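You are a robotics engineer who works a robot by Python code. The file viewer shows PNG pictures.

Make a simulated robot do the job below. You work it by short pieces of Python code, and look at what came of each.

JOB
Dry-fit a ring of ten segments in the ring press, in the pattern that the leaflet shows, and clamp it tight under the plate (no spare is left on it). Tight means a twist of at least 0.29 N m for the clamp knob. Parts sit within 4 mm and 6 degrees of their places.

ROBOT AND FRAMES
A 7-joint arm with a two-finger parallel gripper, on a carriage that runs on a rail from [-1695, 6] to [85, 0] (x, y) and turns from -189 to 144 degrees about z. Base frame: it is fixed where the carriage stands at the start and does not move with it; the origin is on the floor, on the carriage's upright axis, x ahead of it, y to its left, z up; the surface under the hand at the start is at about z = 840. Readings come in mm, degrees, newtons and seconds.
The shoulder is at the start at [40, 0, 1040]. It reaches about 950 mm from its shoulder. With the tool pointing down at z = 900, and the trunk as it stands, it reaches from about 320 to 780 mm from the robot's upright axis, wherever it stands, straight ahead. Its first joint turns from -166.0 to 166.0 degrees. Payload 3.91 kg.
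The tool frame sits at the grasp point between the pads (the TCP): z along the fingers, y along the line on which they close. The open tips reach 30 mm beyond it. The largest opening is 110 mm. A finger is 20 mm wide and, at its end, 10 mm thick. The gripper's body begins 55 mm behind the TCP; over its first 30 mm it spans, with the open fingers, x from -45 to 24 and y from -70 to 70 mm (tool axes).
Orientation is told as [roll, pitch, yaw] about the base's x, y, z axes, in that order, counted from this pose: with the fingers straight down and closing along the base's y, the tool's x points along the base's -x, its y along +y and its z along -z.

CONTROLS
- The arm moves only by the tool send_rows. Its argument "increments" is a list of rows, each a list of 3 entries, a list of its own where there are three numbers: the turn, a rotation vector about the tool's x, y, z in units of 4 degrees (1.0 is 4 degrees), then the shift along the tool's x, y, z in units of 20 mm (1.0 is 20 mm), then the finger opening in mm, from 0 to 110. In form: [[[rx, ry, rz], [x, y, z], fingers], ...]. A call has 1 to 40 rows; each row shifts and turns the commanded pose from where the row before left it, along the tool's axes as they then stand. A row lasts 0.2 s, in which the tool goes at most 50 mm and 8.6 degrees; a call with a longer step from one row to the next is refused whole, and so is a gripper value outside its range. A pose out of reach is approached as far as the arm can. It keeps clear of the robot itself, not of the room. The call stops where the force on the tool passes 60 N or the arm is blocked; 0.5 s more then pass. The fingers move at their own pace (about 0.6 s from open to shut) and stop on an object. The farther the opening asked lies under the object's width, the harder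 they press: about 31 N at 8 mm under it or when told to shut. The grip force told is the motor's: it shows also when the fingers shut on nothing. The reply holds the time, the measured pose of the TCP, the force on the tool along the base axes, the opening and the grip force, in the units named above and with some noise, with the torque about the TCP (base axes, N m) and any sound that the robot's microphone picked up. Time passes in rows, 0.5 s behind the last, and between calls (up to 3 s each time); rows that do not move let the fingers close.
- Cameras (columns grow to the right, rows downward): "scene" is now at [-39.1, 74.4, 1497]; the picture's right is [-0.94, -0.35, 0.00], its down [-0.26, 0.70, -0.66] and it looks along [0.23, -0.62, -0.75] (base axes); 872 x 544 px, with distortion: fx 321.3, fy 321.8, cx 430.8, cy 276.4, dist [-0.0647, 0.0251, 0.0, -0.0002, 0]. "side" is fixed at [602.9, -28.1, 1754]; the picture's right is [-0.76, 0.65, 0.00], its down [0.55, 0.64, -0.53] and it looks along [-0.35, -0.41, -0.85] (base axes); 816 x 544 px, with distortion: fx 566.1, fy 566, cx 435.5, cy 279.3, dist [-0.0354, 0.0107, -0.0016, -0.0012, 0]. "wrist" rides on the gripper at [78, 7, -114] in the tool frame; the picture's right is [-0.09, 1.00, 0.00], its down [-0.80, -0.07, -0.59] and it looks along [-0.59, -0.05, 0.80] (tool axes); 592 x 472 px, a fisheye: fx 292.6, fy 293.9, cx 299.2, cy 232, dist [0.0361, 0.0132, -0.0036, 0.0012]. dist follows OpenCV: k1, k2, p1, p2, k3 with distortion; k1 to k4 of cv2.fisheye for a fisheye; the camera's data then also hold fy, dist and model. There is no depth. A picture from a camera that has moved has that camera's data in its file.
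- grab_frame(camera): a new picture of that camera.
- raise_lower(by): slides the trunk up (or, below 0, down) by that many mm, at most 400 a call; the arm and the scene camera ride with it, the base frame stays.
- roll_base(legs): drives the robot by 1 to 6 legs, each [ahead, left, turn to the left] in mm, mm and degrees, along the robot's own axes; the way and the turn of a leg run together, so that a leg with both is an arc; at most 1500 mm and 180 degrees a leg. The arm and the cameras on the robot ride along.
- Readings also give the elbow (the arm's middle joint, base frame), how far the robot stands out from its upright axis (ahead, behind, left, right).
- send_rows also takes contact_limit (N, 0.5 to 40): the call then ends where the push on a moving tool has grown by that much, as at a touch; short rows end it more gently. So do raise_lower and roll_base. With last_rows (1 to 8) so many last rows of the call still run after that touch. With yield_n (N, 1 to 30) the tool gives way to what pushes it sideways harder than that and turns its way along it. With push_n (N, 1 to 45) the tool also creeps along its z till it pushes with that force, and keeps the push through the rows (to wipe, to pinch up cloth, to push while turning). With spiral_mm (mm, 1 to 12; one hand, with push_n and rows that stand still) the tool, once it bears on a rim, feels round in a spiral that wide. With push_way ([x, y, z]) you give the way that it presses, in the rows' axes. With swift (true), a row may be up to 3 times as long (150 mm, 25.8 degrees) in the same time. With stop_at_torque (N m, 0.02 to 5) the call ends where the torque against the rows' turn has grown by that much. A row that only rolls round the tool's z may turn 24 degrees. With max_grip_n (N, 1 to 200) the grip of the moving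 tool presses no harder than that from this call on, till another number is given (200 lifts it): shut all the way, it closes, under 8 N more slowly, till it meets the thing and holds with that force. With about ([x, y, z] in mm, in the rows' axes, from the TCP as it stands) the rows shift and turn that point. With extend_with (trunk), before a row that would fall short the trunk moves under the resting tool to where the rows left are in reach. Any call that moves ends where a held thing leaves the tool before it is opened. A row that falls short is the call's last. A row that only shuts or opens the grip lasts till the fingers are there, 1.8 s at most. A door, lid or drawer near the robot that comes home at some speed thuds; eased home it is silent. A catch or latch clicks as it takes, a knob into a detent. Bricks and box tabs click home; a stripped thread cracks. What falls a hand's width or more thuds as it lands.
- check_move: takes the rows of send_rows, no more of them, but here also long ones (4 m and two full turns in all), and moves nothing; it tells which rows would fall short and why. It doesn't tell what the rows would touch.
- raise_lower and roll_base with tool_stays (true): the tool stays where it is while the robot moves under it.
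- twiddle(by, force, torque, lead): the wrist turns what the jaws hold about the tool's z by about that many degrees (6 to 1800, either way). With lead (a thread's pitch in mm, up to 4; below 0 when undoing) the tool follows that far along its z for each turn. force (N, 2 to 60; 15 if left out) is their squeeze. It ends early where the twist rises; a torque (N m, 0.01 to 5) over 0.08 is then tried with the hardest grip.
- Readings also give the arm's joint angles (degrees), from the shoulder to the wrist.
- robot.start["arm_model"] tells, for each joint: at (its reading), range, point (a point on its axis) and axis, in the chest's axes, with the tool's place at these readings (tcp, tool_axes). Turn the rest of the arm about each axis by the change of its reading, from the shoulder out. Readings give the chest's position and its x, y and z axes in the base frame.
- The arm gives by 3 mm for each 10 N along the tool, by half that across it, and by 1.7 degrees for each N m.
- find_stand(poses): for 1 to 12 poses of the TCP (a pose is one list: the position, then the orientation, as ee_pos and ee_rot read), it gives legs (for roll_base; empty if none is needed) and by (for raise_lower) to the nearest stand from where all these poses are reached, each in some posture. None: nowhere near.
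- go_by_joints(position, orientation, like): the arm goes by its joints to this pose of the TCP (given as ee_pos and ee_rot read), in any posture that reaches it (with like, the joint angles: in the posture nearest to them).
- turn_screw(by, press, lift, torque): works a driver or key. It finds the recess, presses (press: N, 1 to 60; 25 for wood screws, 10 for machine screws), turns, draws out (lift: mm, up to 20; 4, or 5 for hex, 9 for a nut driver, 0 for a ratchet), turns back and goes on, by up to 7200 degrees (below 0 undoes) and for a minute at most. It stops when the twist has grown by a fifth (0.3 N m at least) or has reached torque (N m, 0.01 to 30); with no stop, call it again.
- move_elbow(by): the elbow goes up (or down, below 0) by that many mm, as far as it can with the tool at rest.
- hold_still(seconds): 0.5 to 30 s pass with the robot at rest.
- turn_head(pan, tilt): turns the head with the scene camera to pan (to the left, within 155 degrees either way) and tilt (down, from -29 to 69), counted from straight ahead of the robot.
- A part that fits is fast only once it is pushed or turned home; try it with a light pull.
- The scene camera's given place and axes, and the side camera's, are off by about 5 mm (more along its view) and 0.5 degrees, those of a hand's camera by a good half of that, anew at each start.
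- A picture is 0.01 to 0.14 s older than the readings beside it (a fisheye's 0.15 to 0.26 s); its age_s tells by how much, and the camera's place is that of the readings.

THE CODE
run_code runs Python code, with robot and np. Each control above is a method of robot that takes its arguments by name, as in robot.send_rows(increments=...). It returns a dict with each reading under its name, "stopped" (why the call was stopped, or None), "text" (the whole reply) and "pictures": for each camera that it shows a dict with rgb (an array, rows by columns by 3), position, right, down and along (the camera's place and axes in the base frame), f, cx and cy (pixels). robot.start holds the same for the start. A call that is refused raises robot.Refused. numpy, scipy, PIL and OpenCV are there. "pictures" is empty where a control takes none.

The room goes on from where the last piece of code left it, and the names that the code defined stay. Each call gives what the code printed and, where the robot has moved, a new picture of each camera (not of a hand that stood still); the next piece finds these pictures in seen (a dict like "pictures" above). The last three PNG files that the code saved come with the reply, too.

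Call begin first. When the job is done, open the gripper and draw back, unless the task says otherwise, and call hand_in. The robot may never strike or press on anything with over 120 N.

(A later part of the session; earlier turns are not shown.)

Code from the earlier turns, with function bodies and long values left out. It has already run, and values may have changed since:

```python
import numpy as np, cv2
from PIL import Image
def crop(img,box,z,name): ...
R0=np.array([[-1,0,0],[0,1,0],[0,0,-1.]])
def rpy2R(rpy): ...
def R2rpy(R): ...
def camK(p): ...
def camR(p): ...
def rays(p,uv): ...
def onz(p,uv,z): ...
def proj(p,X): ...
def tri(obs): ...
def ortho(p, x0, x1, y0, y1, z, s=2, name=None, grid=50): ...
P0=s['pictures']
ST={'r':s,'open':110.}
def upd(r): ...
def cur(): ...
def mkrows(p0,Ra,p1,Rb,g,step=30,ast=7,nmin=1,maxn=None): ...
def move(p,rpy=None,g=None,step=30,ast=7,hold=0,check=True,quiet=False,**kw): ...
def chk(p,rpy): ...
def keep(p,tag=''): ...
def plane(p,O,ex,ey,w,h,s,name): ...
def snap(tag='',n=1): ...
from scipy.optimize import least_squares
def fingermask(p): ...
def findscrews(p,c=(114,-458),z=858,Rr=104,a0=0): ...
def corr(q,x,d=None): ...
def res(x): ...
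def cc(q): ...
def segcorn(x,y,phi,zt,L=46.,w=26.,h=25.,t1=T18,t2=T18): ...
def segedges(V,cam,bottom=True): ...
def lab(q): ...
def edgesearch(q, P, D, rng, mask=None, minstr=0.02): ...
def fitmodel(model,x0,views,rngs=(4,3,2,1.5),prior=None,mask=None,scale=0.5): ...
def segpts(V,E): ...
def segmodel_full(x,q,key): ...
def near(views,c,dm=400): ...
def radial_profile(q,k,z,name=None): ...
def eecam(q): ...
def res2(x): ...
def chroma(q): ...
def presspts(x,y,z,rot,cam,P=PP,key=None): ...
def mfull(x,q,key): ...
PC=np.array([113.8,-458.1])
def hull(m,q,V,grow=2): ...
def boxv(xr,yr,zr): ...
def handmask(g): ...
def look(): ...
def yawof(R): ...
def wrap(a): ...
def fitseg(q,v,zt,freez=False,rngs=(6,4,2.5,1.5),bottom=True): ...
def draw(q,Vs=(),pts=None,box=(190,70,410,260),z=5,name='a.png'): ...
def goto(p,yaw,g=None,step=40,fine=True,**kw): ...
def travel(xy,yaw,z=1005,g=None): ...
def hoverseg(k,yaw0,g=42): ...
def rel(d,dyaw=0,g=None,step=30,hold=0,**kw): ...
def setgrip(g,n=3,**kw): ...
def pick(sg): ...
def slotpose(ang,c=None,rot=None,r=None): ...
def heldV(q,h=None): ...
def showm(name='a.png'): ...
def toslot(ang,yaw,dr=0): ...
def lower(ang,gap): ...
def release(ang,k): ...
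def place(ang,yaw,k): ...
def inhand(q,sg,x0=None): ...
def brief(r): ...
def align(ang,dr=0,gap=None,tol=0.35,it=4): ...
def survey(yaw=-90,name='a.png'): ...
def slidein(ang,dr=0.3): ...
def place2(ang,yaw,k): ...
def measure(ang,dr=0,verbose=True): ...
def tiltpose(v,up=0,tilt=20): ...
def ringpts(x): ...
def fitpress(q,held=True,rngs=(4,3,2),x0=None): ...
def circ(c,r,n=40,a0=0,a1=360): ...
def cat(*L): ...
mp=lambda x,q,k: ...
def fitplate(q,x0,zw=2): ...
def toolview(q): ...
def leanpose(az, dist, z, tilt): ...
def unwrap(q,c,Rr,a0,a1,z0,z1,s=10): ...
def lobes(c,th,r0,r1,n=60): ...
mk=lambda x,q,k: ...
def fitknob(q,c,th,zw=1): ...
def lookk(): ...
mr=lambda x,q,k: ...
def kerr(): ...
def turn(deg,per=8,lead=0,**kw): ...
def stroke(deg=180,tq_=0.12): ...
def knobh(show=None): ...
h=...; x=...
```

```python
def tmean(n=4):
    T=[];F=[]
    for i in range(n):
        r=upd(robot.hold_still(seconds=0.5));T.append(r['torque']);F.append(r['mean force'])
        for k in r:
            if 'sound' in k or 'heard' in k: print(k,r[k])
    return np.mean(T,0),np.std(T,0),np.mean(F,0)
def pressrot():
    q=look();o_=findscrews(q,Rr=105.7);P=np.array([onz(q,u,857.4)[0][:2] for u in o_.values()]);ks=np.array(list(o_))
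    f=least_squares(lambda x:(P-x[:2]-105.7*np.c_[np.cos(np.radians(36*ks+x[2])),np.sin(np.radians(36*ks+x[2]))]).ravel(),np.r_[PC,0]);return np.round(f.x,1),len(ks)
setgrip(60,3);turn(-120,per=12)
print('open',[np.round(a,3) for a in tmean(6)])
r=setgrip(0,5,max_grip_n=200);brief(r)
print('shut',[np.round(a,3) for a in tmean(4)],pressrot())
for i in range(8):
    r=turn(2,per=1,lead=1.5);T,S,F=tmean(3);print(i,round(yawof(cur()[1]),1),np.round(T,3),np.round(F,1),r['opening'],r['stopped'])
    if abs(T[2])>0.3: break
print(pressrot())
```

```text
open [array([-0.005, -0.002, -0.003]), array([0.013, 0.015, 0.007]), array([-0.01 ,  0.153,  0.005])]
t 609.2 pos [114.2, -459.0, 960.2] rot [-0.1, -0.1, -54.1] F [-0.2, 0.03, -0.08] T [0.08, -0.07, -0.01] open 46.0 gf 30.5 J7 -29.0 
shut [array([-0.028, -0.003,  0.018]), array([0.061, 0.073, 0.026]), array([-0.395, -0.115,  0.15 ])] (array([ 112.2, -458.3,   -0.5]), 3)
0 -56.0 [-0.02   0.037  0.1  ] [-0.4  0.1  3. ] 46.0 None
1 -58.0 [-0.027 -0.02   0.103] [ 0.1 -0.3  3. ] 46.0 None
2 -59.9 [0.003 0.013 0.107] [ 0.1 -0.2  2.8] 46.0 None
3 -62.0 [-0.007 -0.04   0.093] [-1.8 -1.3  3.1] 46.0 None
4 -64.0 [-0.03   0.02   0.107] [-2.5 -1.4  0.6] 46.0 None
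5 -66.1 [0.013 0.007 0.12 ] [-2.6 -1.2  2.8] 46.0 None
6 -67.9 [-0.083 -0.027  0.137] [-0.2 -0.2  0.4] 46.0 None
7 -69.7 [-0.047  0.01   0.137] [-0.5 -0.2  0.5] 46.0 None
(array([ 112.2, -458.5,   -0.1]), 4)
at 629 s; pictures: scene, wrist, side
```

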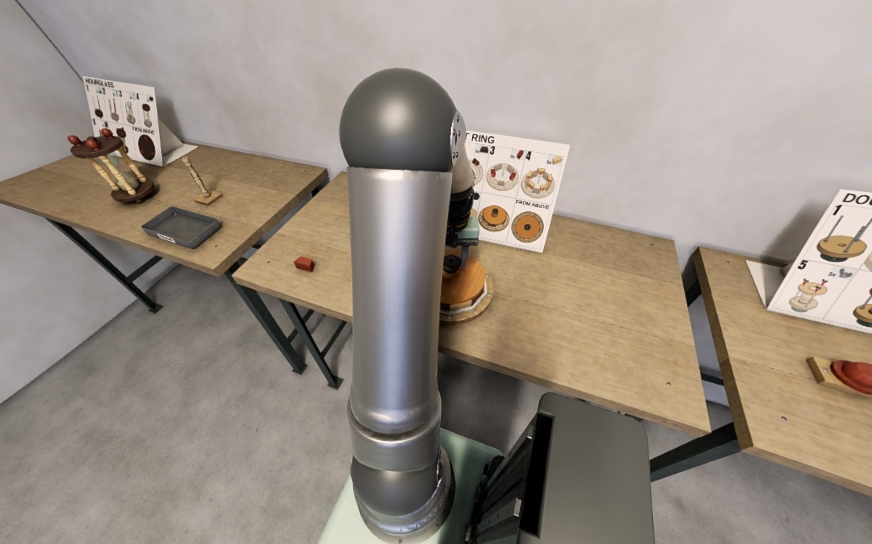

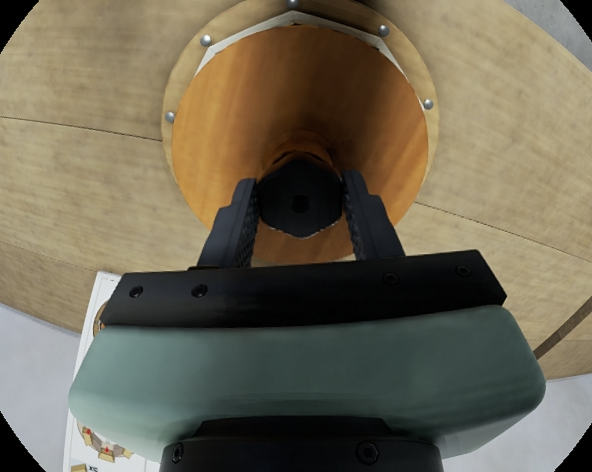

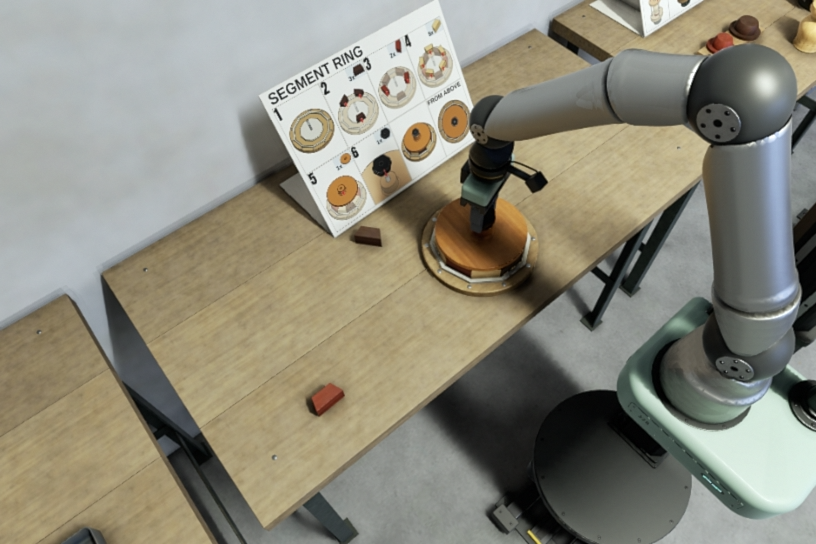

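```python
for i in range(16):
    r=turn(8,per=2,lead=1.5);T,S,F=tmean(3);print(i,round(ST['yaw'],1),np.round(T,3),np.round(F,1),r['opening'],r['stopped'],pressrot() if i%3==2 else '')
    if abs(T[2])>0.39 or r['stopped']: break
print([np.round(a,3) for a in tmean(8)],pressrot());knobh('a.png');print(ST['r']['text'])
```

```text
0 -76.0 [ 0.033 -0.03   0.143] [-2.2 -1.   0.2] 46.0 None 
1 -83.8 [0.073 0.013 0.167] [-2.5 -1.2  0.1] 46.0 None 
2 -91.4 [ 0.037 -0.077  0.153] [-3.  -1.2  0.3] 46.0 None (array([ 113.3, -457.7,   -0.3]), 3)
3 -99.1 [-0.033 -0.057  0.203] [-3.4 -1.1  0.1] 46.0 None 
4 -106.8 [ 0.003 -0.007  0.233] [-3.  -1.1 -0.2] 46.0 None 
5 -114.4 [-0.003  0.01   0.233] [-2.8 -1.1 -0.2] 46.0 None (array([ 114.7, -458.2,   -0.2]), 3)
6 -121.8 [-0.01  -0.003  0.253] [-2.6 -0.9  0.1] 46.0 None 
7 -129.4 [0.033 0.04  0.283] [-2.7 -0.5  2.1] 46.0 None 
8 -136.9 [-0.033 -0.027  0.243] [-3.1 -0.6  0.3] 46.0 None (array([ 115.2, -456.7,   -0.2]), 4)
9 -144.5 [0.02  0.02  0.207] [ 0.1 -0.   2.8] 45.6 None 
10 -151.9 [0.02  0.053 0.31 ] [-0.1 -0.2  0.1] 45.1 None 
11 -159.3 [-0.05   0.007  0.313] [-0.   0.1  0.3] 45.0 None (array([ 114.1, -460.2,   -0. ]), 3)
12 -166.4 [ 0.017 -0.08   0.39 ] [-0.2 -0.2  0.3] 44.6 None 
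13 -173.8 [0.12  0.06  0.337] [-0.2 -0.2  0.1] 44.6 None 
14 -180.9 [-0.013  0.017  0.383] [-0.1 -0.1  0.2] 44.7 None (array([ 114.5, -459.2,    0. ]), 4)
15 -187.8 [-0.03   0.057  0.52 ] [-0.4 -0.4 -0.1] 44.7 None 
[array([-0.012, -0.005,  0.22 ]), array([0.18 , 0.091, 0.074]), array([-0.088, -0.221,  0.578])] (array([ 114.4, -459.2,   -0. ]), 4)
knob in hand [  0.01  -0.04 -14.43  11.93] 74 0.34 drop in hand -1.8
t: 678.4
ee_pos: [114.7, -459.0, 960.4]
ee_rot: [0.0, -0.1, 162.2]
force: [-0.7, -0.5, 0.4]
mean force: [-0.65, -0.1, 0.5]
torque: [-0.22, 0.14, 0.2]
opening: 44.7
grasp_force: 27.3
joint angles: [53.1, 24.8, -33.8, 111.0, 17.7, 49.4, 101.7]
elbow: [135.9, -165.1, 1370.8]
trunk travel left (down, up): [-485.0, 105.0]
robot x, y, heading: [-2.2, 2.0, -0.1]
stands out: [296.0, 1905.0, 220.0, 520.0]
chest position: [0.9, 0.1, 1039.5]
chest axes: [[1.0, 0.0, 0.0], [0.0, 1.0, 0.0], [0.0, 0.0, 1.0]]
head pan, tilt: [-69.5, 48.4]
at 678 s; pictures: scene, wrist, side, a.png
```

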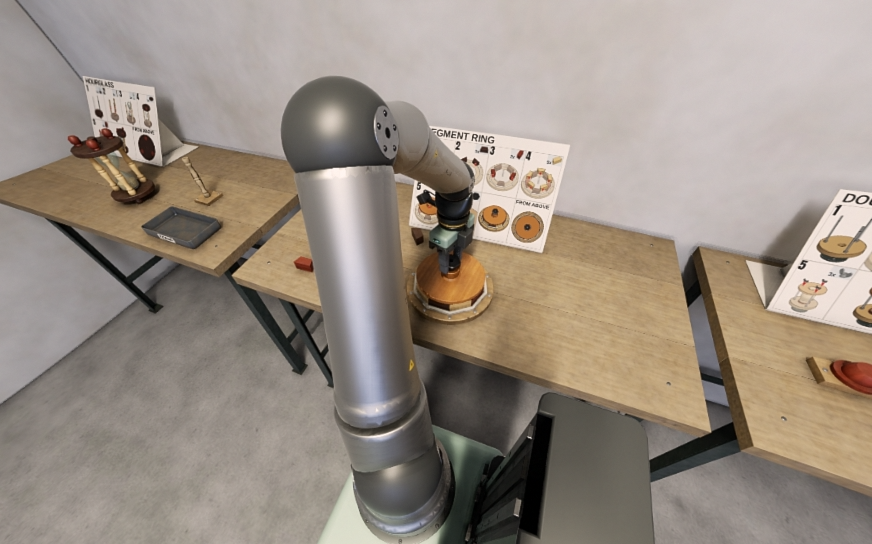

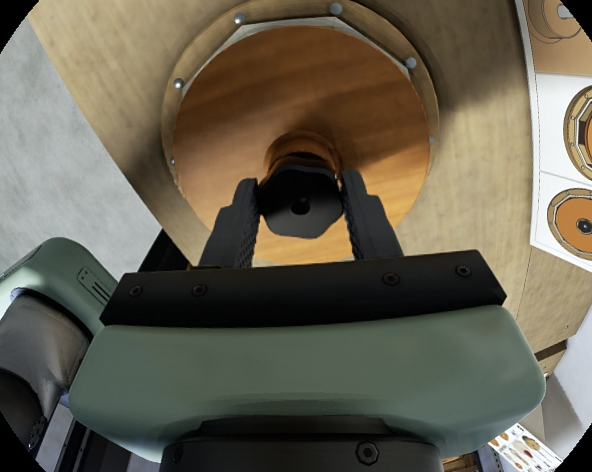

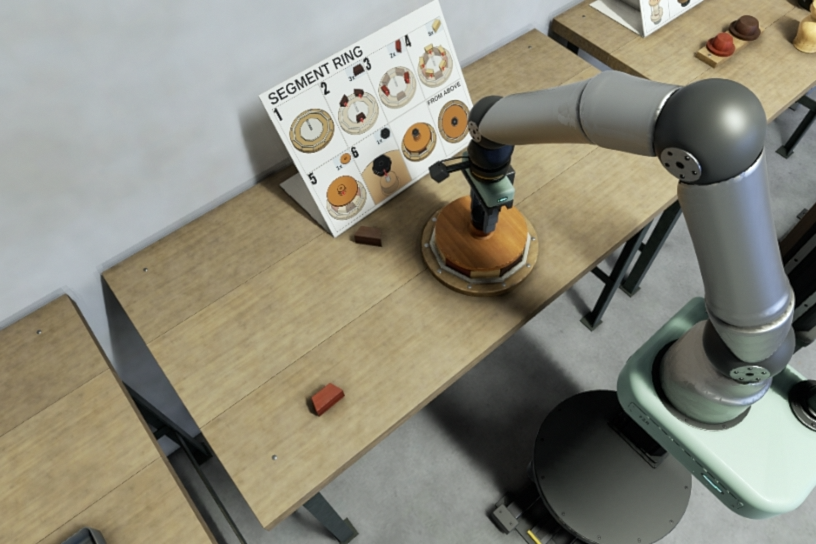

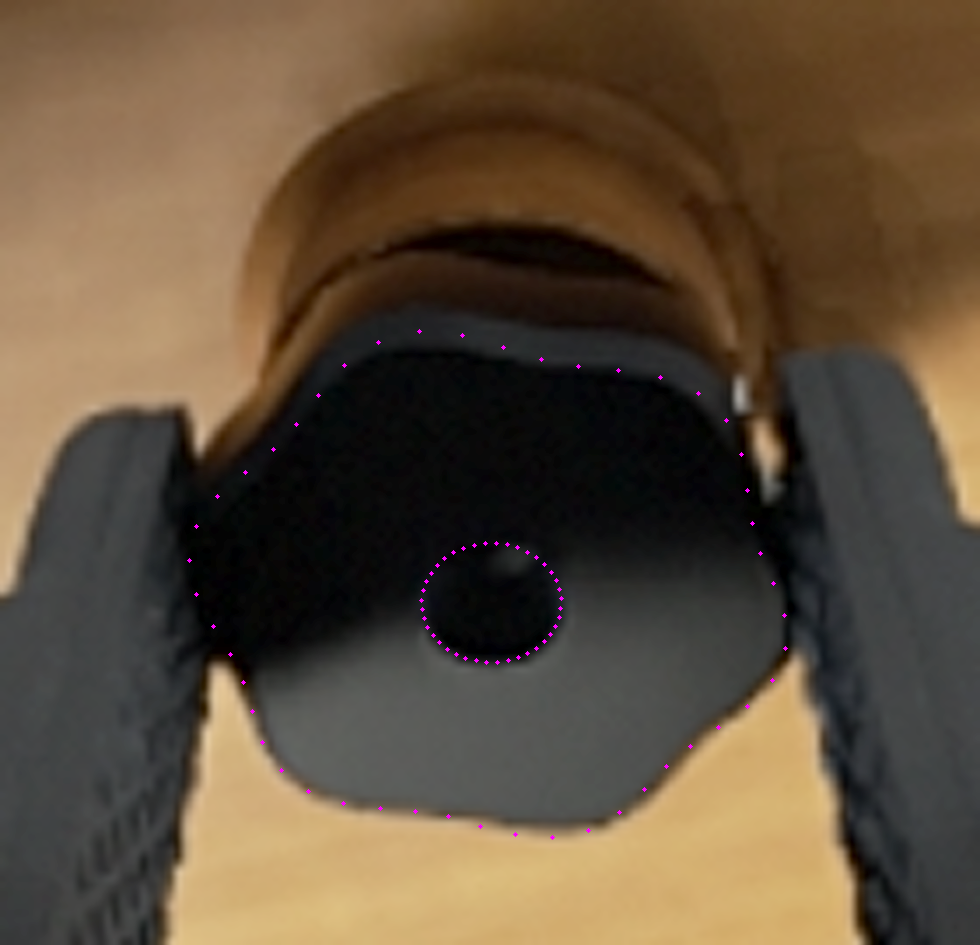

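```python
def knobang(show=None):
    q=look();o=toolview(q);o['mask']=handmask(ST['r']['opening'])
    o['_g']=cv2.GaussianBlur(np.log(q['rgb'].astype(np.float32)+6)/4,(0,0),0.6)
    best=None;md=lambda x,q,k:cat(circ(x[:3],5.13,20),lobes(x[:3],x[3],21.2,1.26,90))
    for th in range(-30,30,10):
        x0=np.array([0,0,920.5+23.4-q['cp'][2],th]);
        x,n,e=fitmodel(md,x0,[o],rngs=(3,2,1.5),prior=lambda x:(x-x0)*[.3,.3,0.5,.001])
        sc=e/n
        if best is None or sc<best[3]: best=(x,n,e,sc)
    x,n,e,_=best;th=(x[3]+30)%60-30;ab=(th+yawof(q['cR']))%60
    if show: draw(o,pts=md(x,o,0)[0],box=(230,120,370,255),z=7,name=show)
    return th,ab,np.round(x,1),n,round(e,2)
setgrip(60,3);ST['yaw']=yawof(cur()[1]);ST['yaw']=ST['yaw']-360 if ST['yaw']>90 else ST['yaw'];print(ST['yaw'])
k0=knobang('a.png');print(k0)
turn(-(60+k0[0]),per=8);k1=knobang('b.png');print(k1,ST['yaw'])
```

```text
-198.2
(np.float64(20.990889221920824), np.float64(2.5907046296951535), array([  0.5,   0.1, -15.1, -39. ]), 77, 0.25)
(np.float64(-4.559762618563251), np.float64(58.13321111173609), array([  0.5,  -0.9, -16.9,  -4.6]), 102, 0.27) -117.19965093450408
at 683 s; pictures: scene, wrist, side, a.png, b.png
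```

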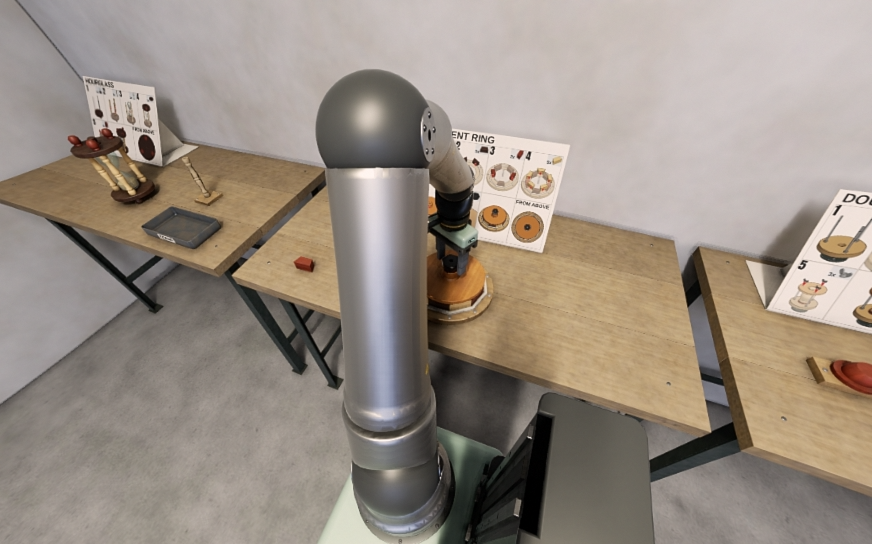

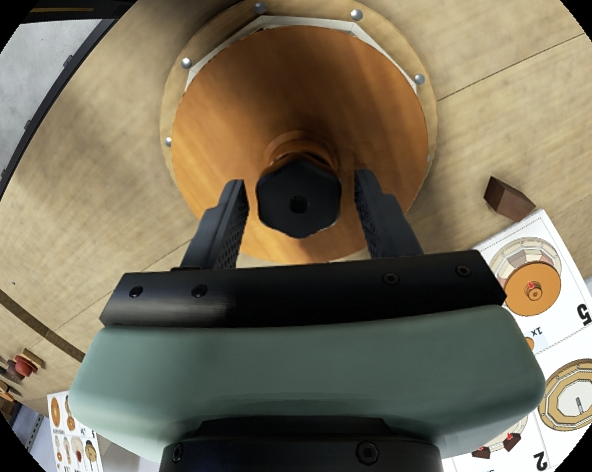

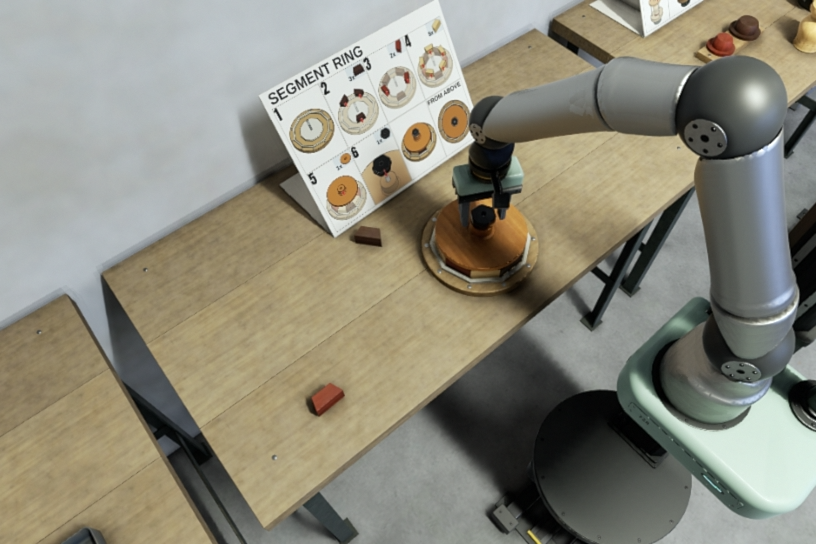

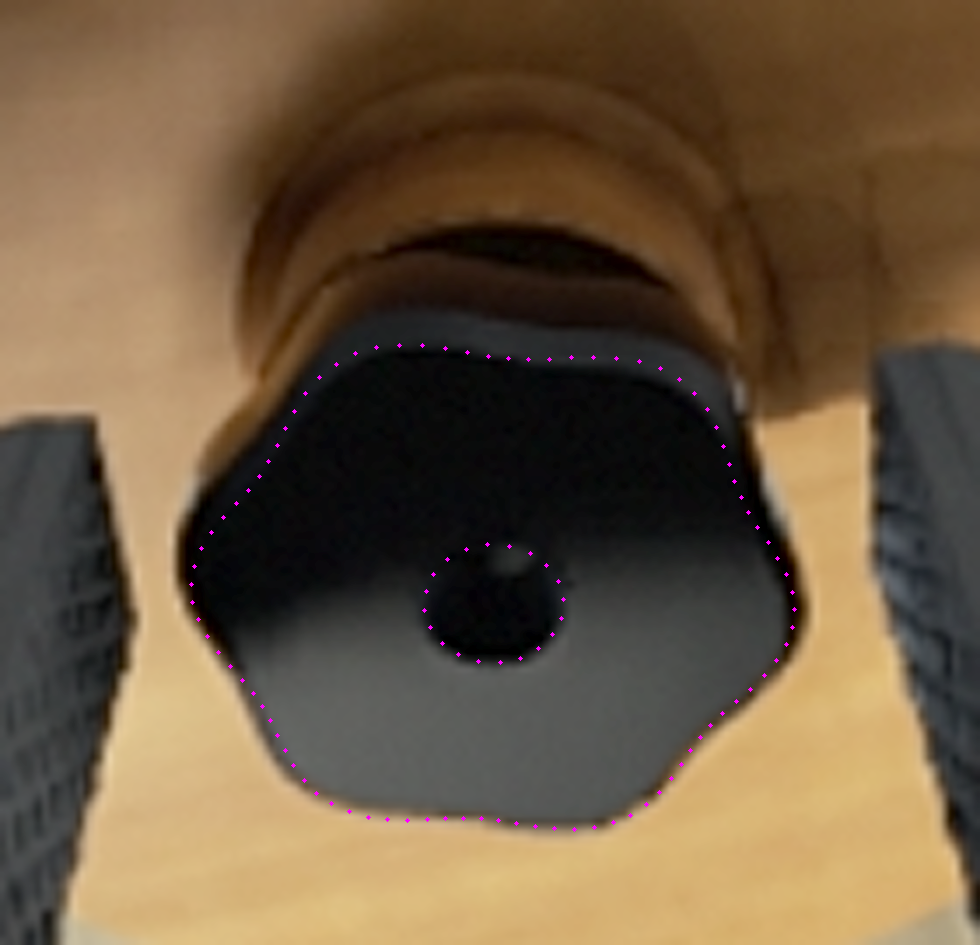

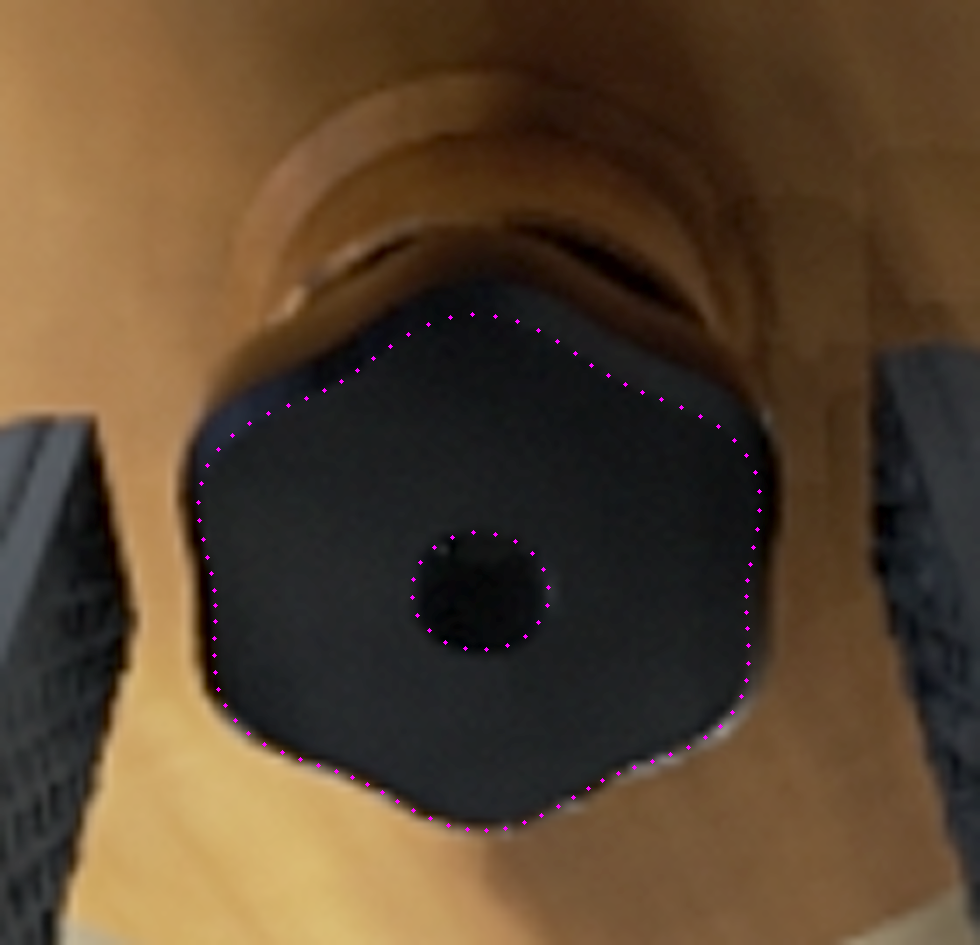

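```python
q=ST['q'];dv=(q['cR']@R0.T)@np.array([0.5,-0.9,0]);rel([dv[0],dv[1],0],-4)
print(knobang())
r=setgrip(0,5,max_grip_n=200);brief(r);print(knobang())
for i in range(8):
    r=turn(1.2,per=0.6);T0=r['torque'];T,S,F=tmean(2);k=knobang()
    print(i,round(yawof(cur()[1]),1),'T',T0[2],np.round(T,2),np.round(S[2],2),'open',r['opening'],'in hand %.1f abs %.1f'%k[:2])
```

```text
(np.float64(-0.6896052146235476), np.float64(58.12923761204655), array([  0.1,   0.2, -16.8,  -0.7]), 99, 0.27)
t 685.1 pos [114.3, -458.8, 960.1] rot [0.1, -0.3, -121.1] F [0.46, 0.13, 0.13] T [-0.08, 0.04, -0.02] open 46.0 gf 30.8 J7 32.2 
(np.float64(-0.4462565583631033), np.float64(58.36958346894784), array([  0.1,  -0.1, -16.9,  -0.4]), 96, 0.26)
0 -121.5 T 0.47 [-0.02 -0.01  0.34] 0.04 open 46.0 in hand -0.3 abs 58.0
1 -123.1 T 0.54 [-0.03  0.    0.4 ] 0.02 open 46.0 in hand 0.4 abs 57.2
2 -124.4 T 0.48 [0.01 0.02 0.38] 0.04 open 46.0 in hand 0.7 abs 56.4
3 -125.3 T 0.5 [0.06 0.02 0.37] 0.07 open 46.0 in hand 1.0 abs 55.6
4 -126.5 T 0.49 [ 0.01 -0.02  0.32] 0.02 open 46.0 in hand 1.6 abs 55.0
5 -128.0 T 0.46 [0.   0.02 0.35] 0.06 open 46.0 in hand 2.7 abs 54.7
6 -129.0 T 0.43 [ 0.   -0.02  0.32] 0.05 open 45.6 in hand 3.4 abs 54.4
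7 -130.3 T 0.43 [-0.02  0.03  0.31] 0.04 open 45.6 in hand 4.1 abs 53.9
at 702 s; pictures: scene, wrist, side
```

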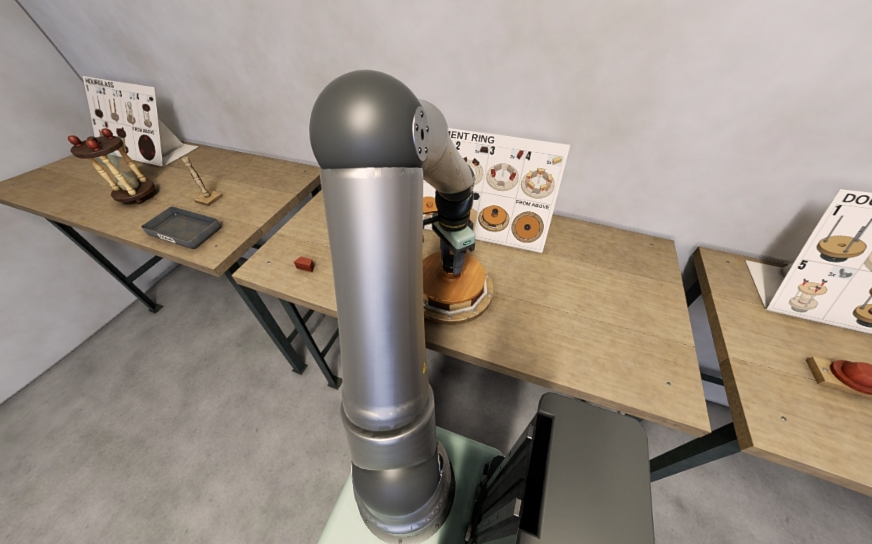

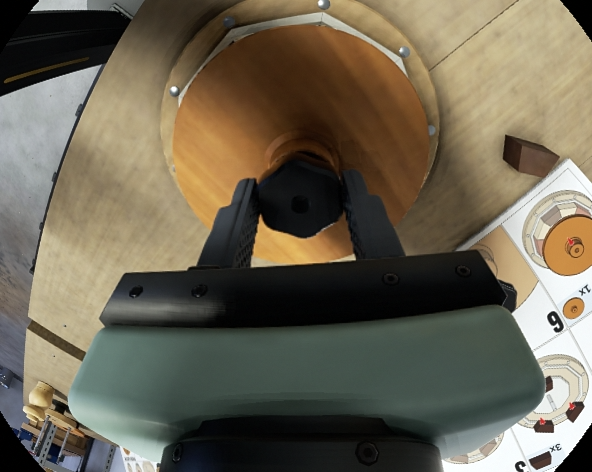

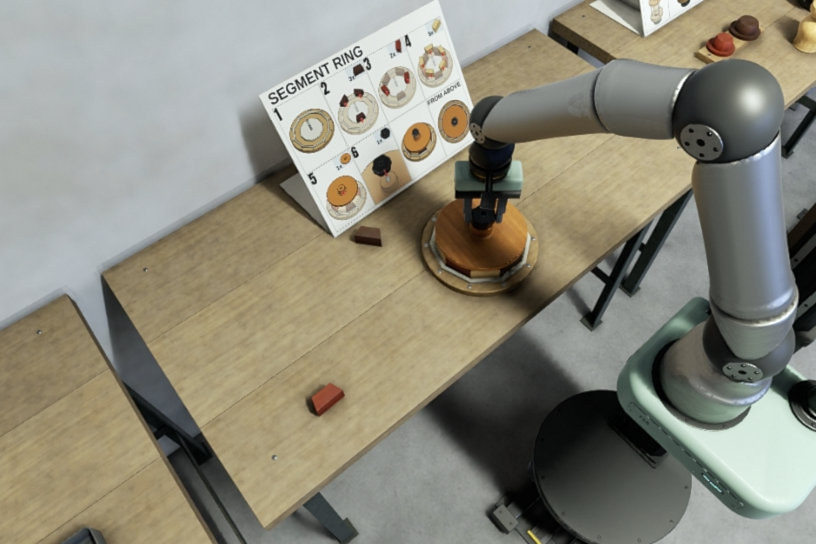

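```python
setgrip(62,4);print(knobang());ST['yaw']=yawof(cur()[1])
rel([0,0,10],step=5);rel([0,0,70]);setgrip(105,3)
goto([PC[0],PC[1]-10,1030],-90,fine=False)
q=look();x,n,e,P=fitplate(q,[*PC,920],0.3);print('plate',x,n,e,'press',pressrot())
travel((300,-458),-180,z=1030,g=105)
p,R=leanpose(0,160,935,40)
move(p+[0,0,70],R,quiet=True);move(p+[0,0,10],R,hold=1,quiet=True);q=look()
Image.fromarray(cv2.resize(q['rgb'][70:290,150:450][::-1,::-1],None,fx=4,fy=4,interpolation=cv2.INTER_CUBIC)).save('a.png')
t,R=cur();move(t+[0,0,90],R,quiet=True);move([330,-458,1100],[0,0,-150],quiet=True);ST['yaw']=-150
goto([-60,-420,1190],-40,g=110,fine=False);brief(ST['r'])
p=robot.grab_frame(camera='side')['pictures']['side']
Image.fromarray(np.hstack([cv2.resize(a[0:440,240:640],None,fx=2,fy=2,interpolation=cv2.INTER_CUBIC) for a in (P0['side']['rgb'],p['rgb'])])).save('b.png')
```

```text
(np.float64(4.734861923314064), np.float64(53.87240952041654), array([  0.4,  -0.1, -17. ,   4.7]), 97, 0.28)
plate [ 114.68370364 -459.9010156   920.78059975] 72 0.2817668793633802 press (array([ 114.4, -458.5,   -0.1]), 4)
t 721.7 pos [-60.9, -420.4, 1192.1] rot [-0.4, 0.0, -40.2] F [0.2, -0.7, 0.3] T [0.0, -0.01, 0.0] open 109.9 gf 0.1 J7 -65.7
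at 722 s; pictures: scene, wrist, side, a.png, b.png
```

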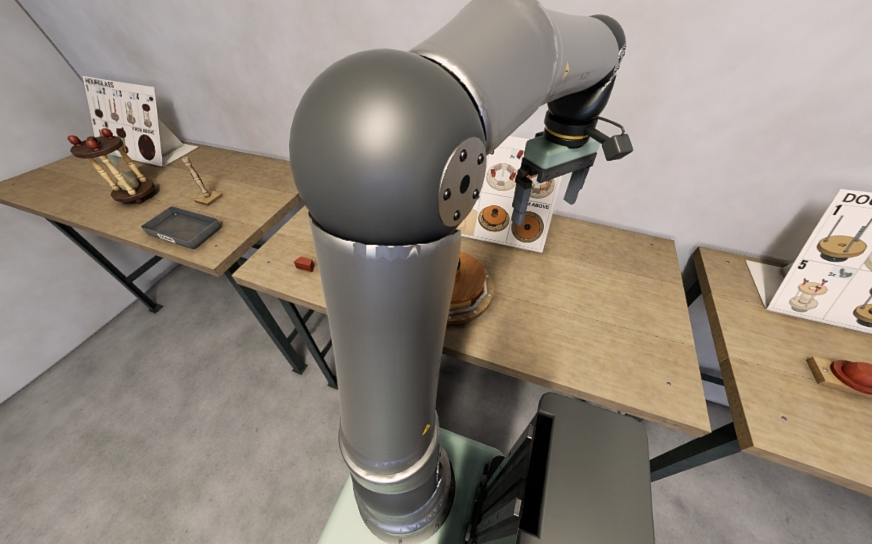

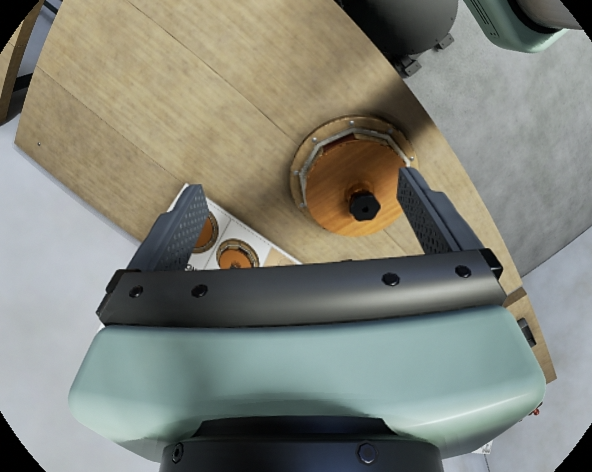

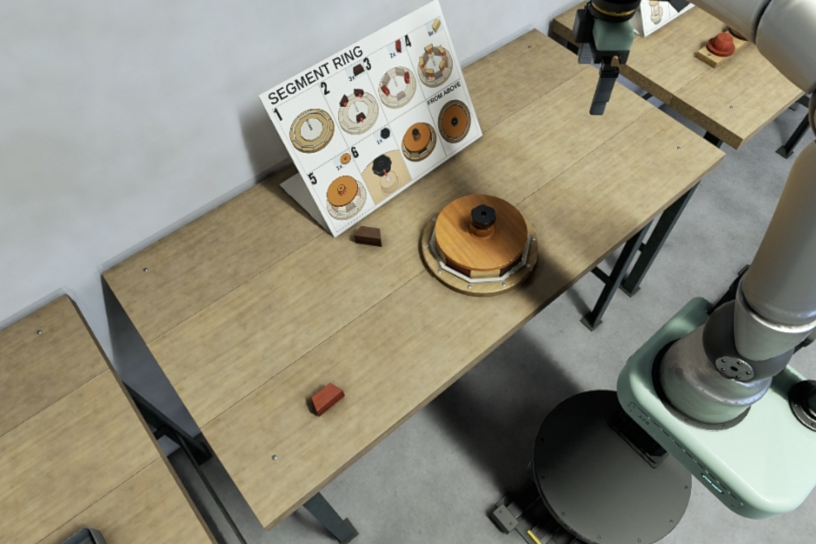

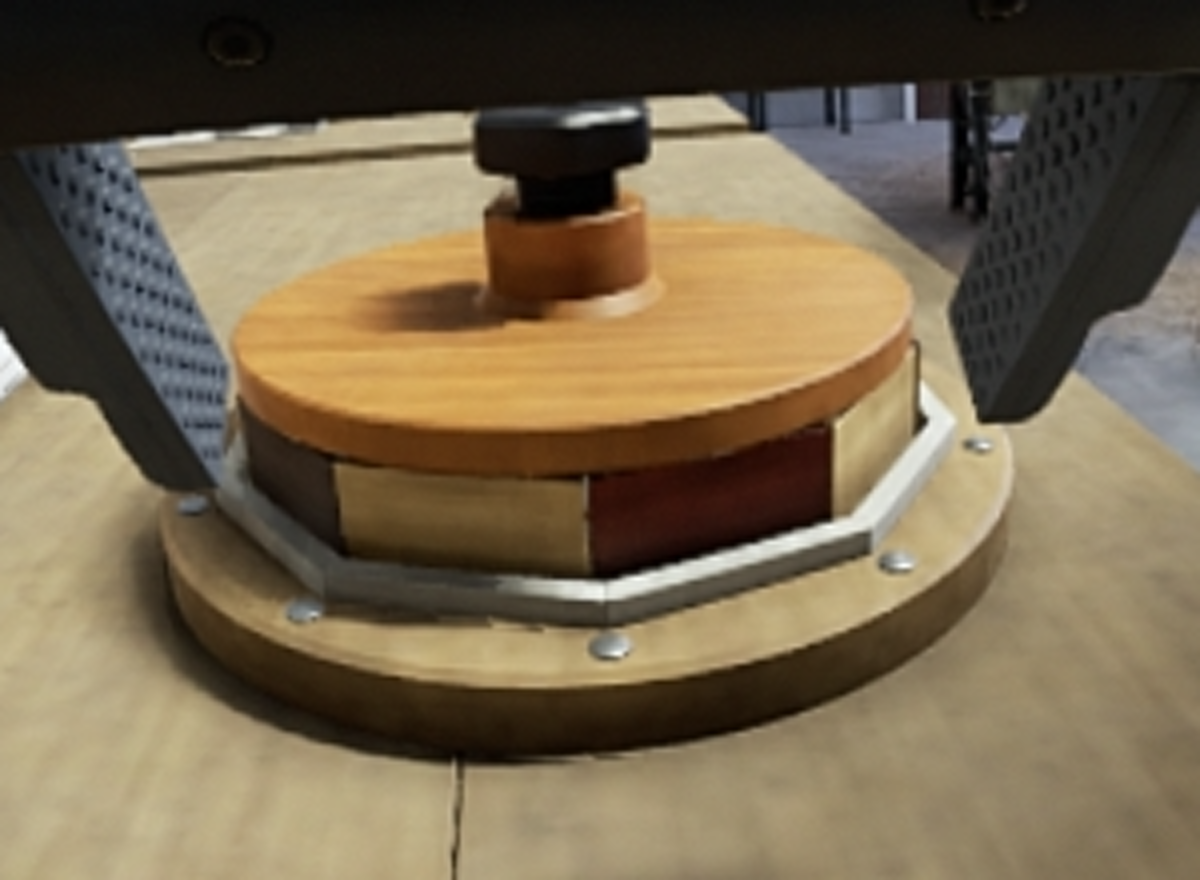

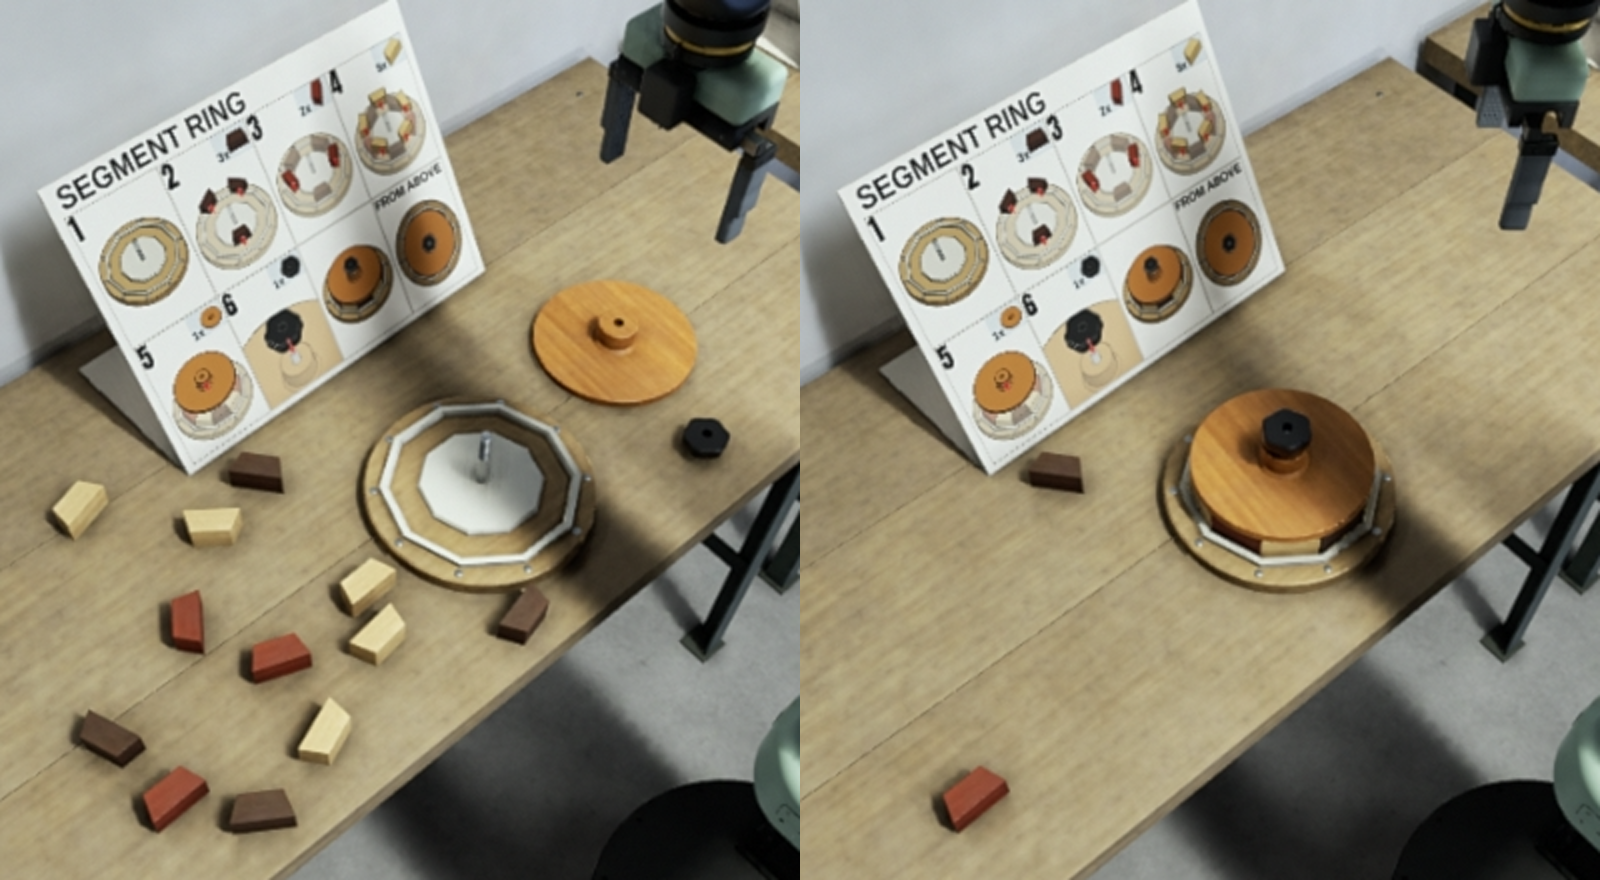

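Request:
hand_in()

```text
Handed in.
```

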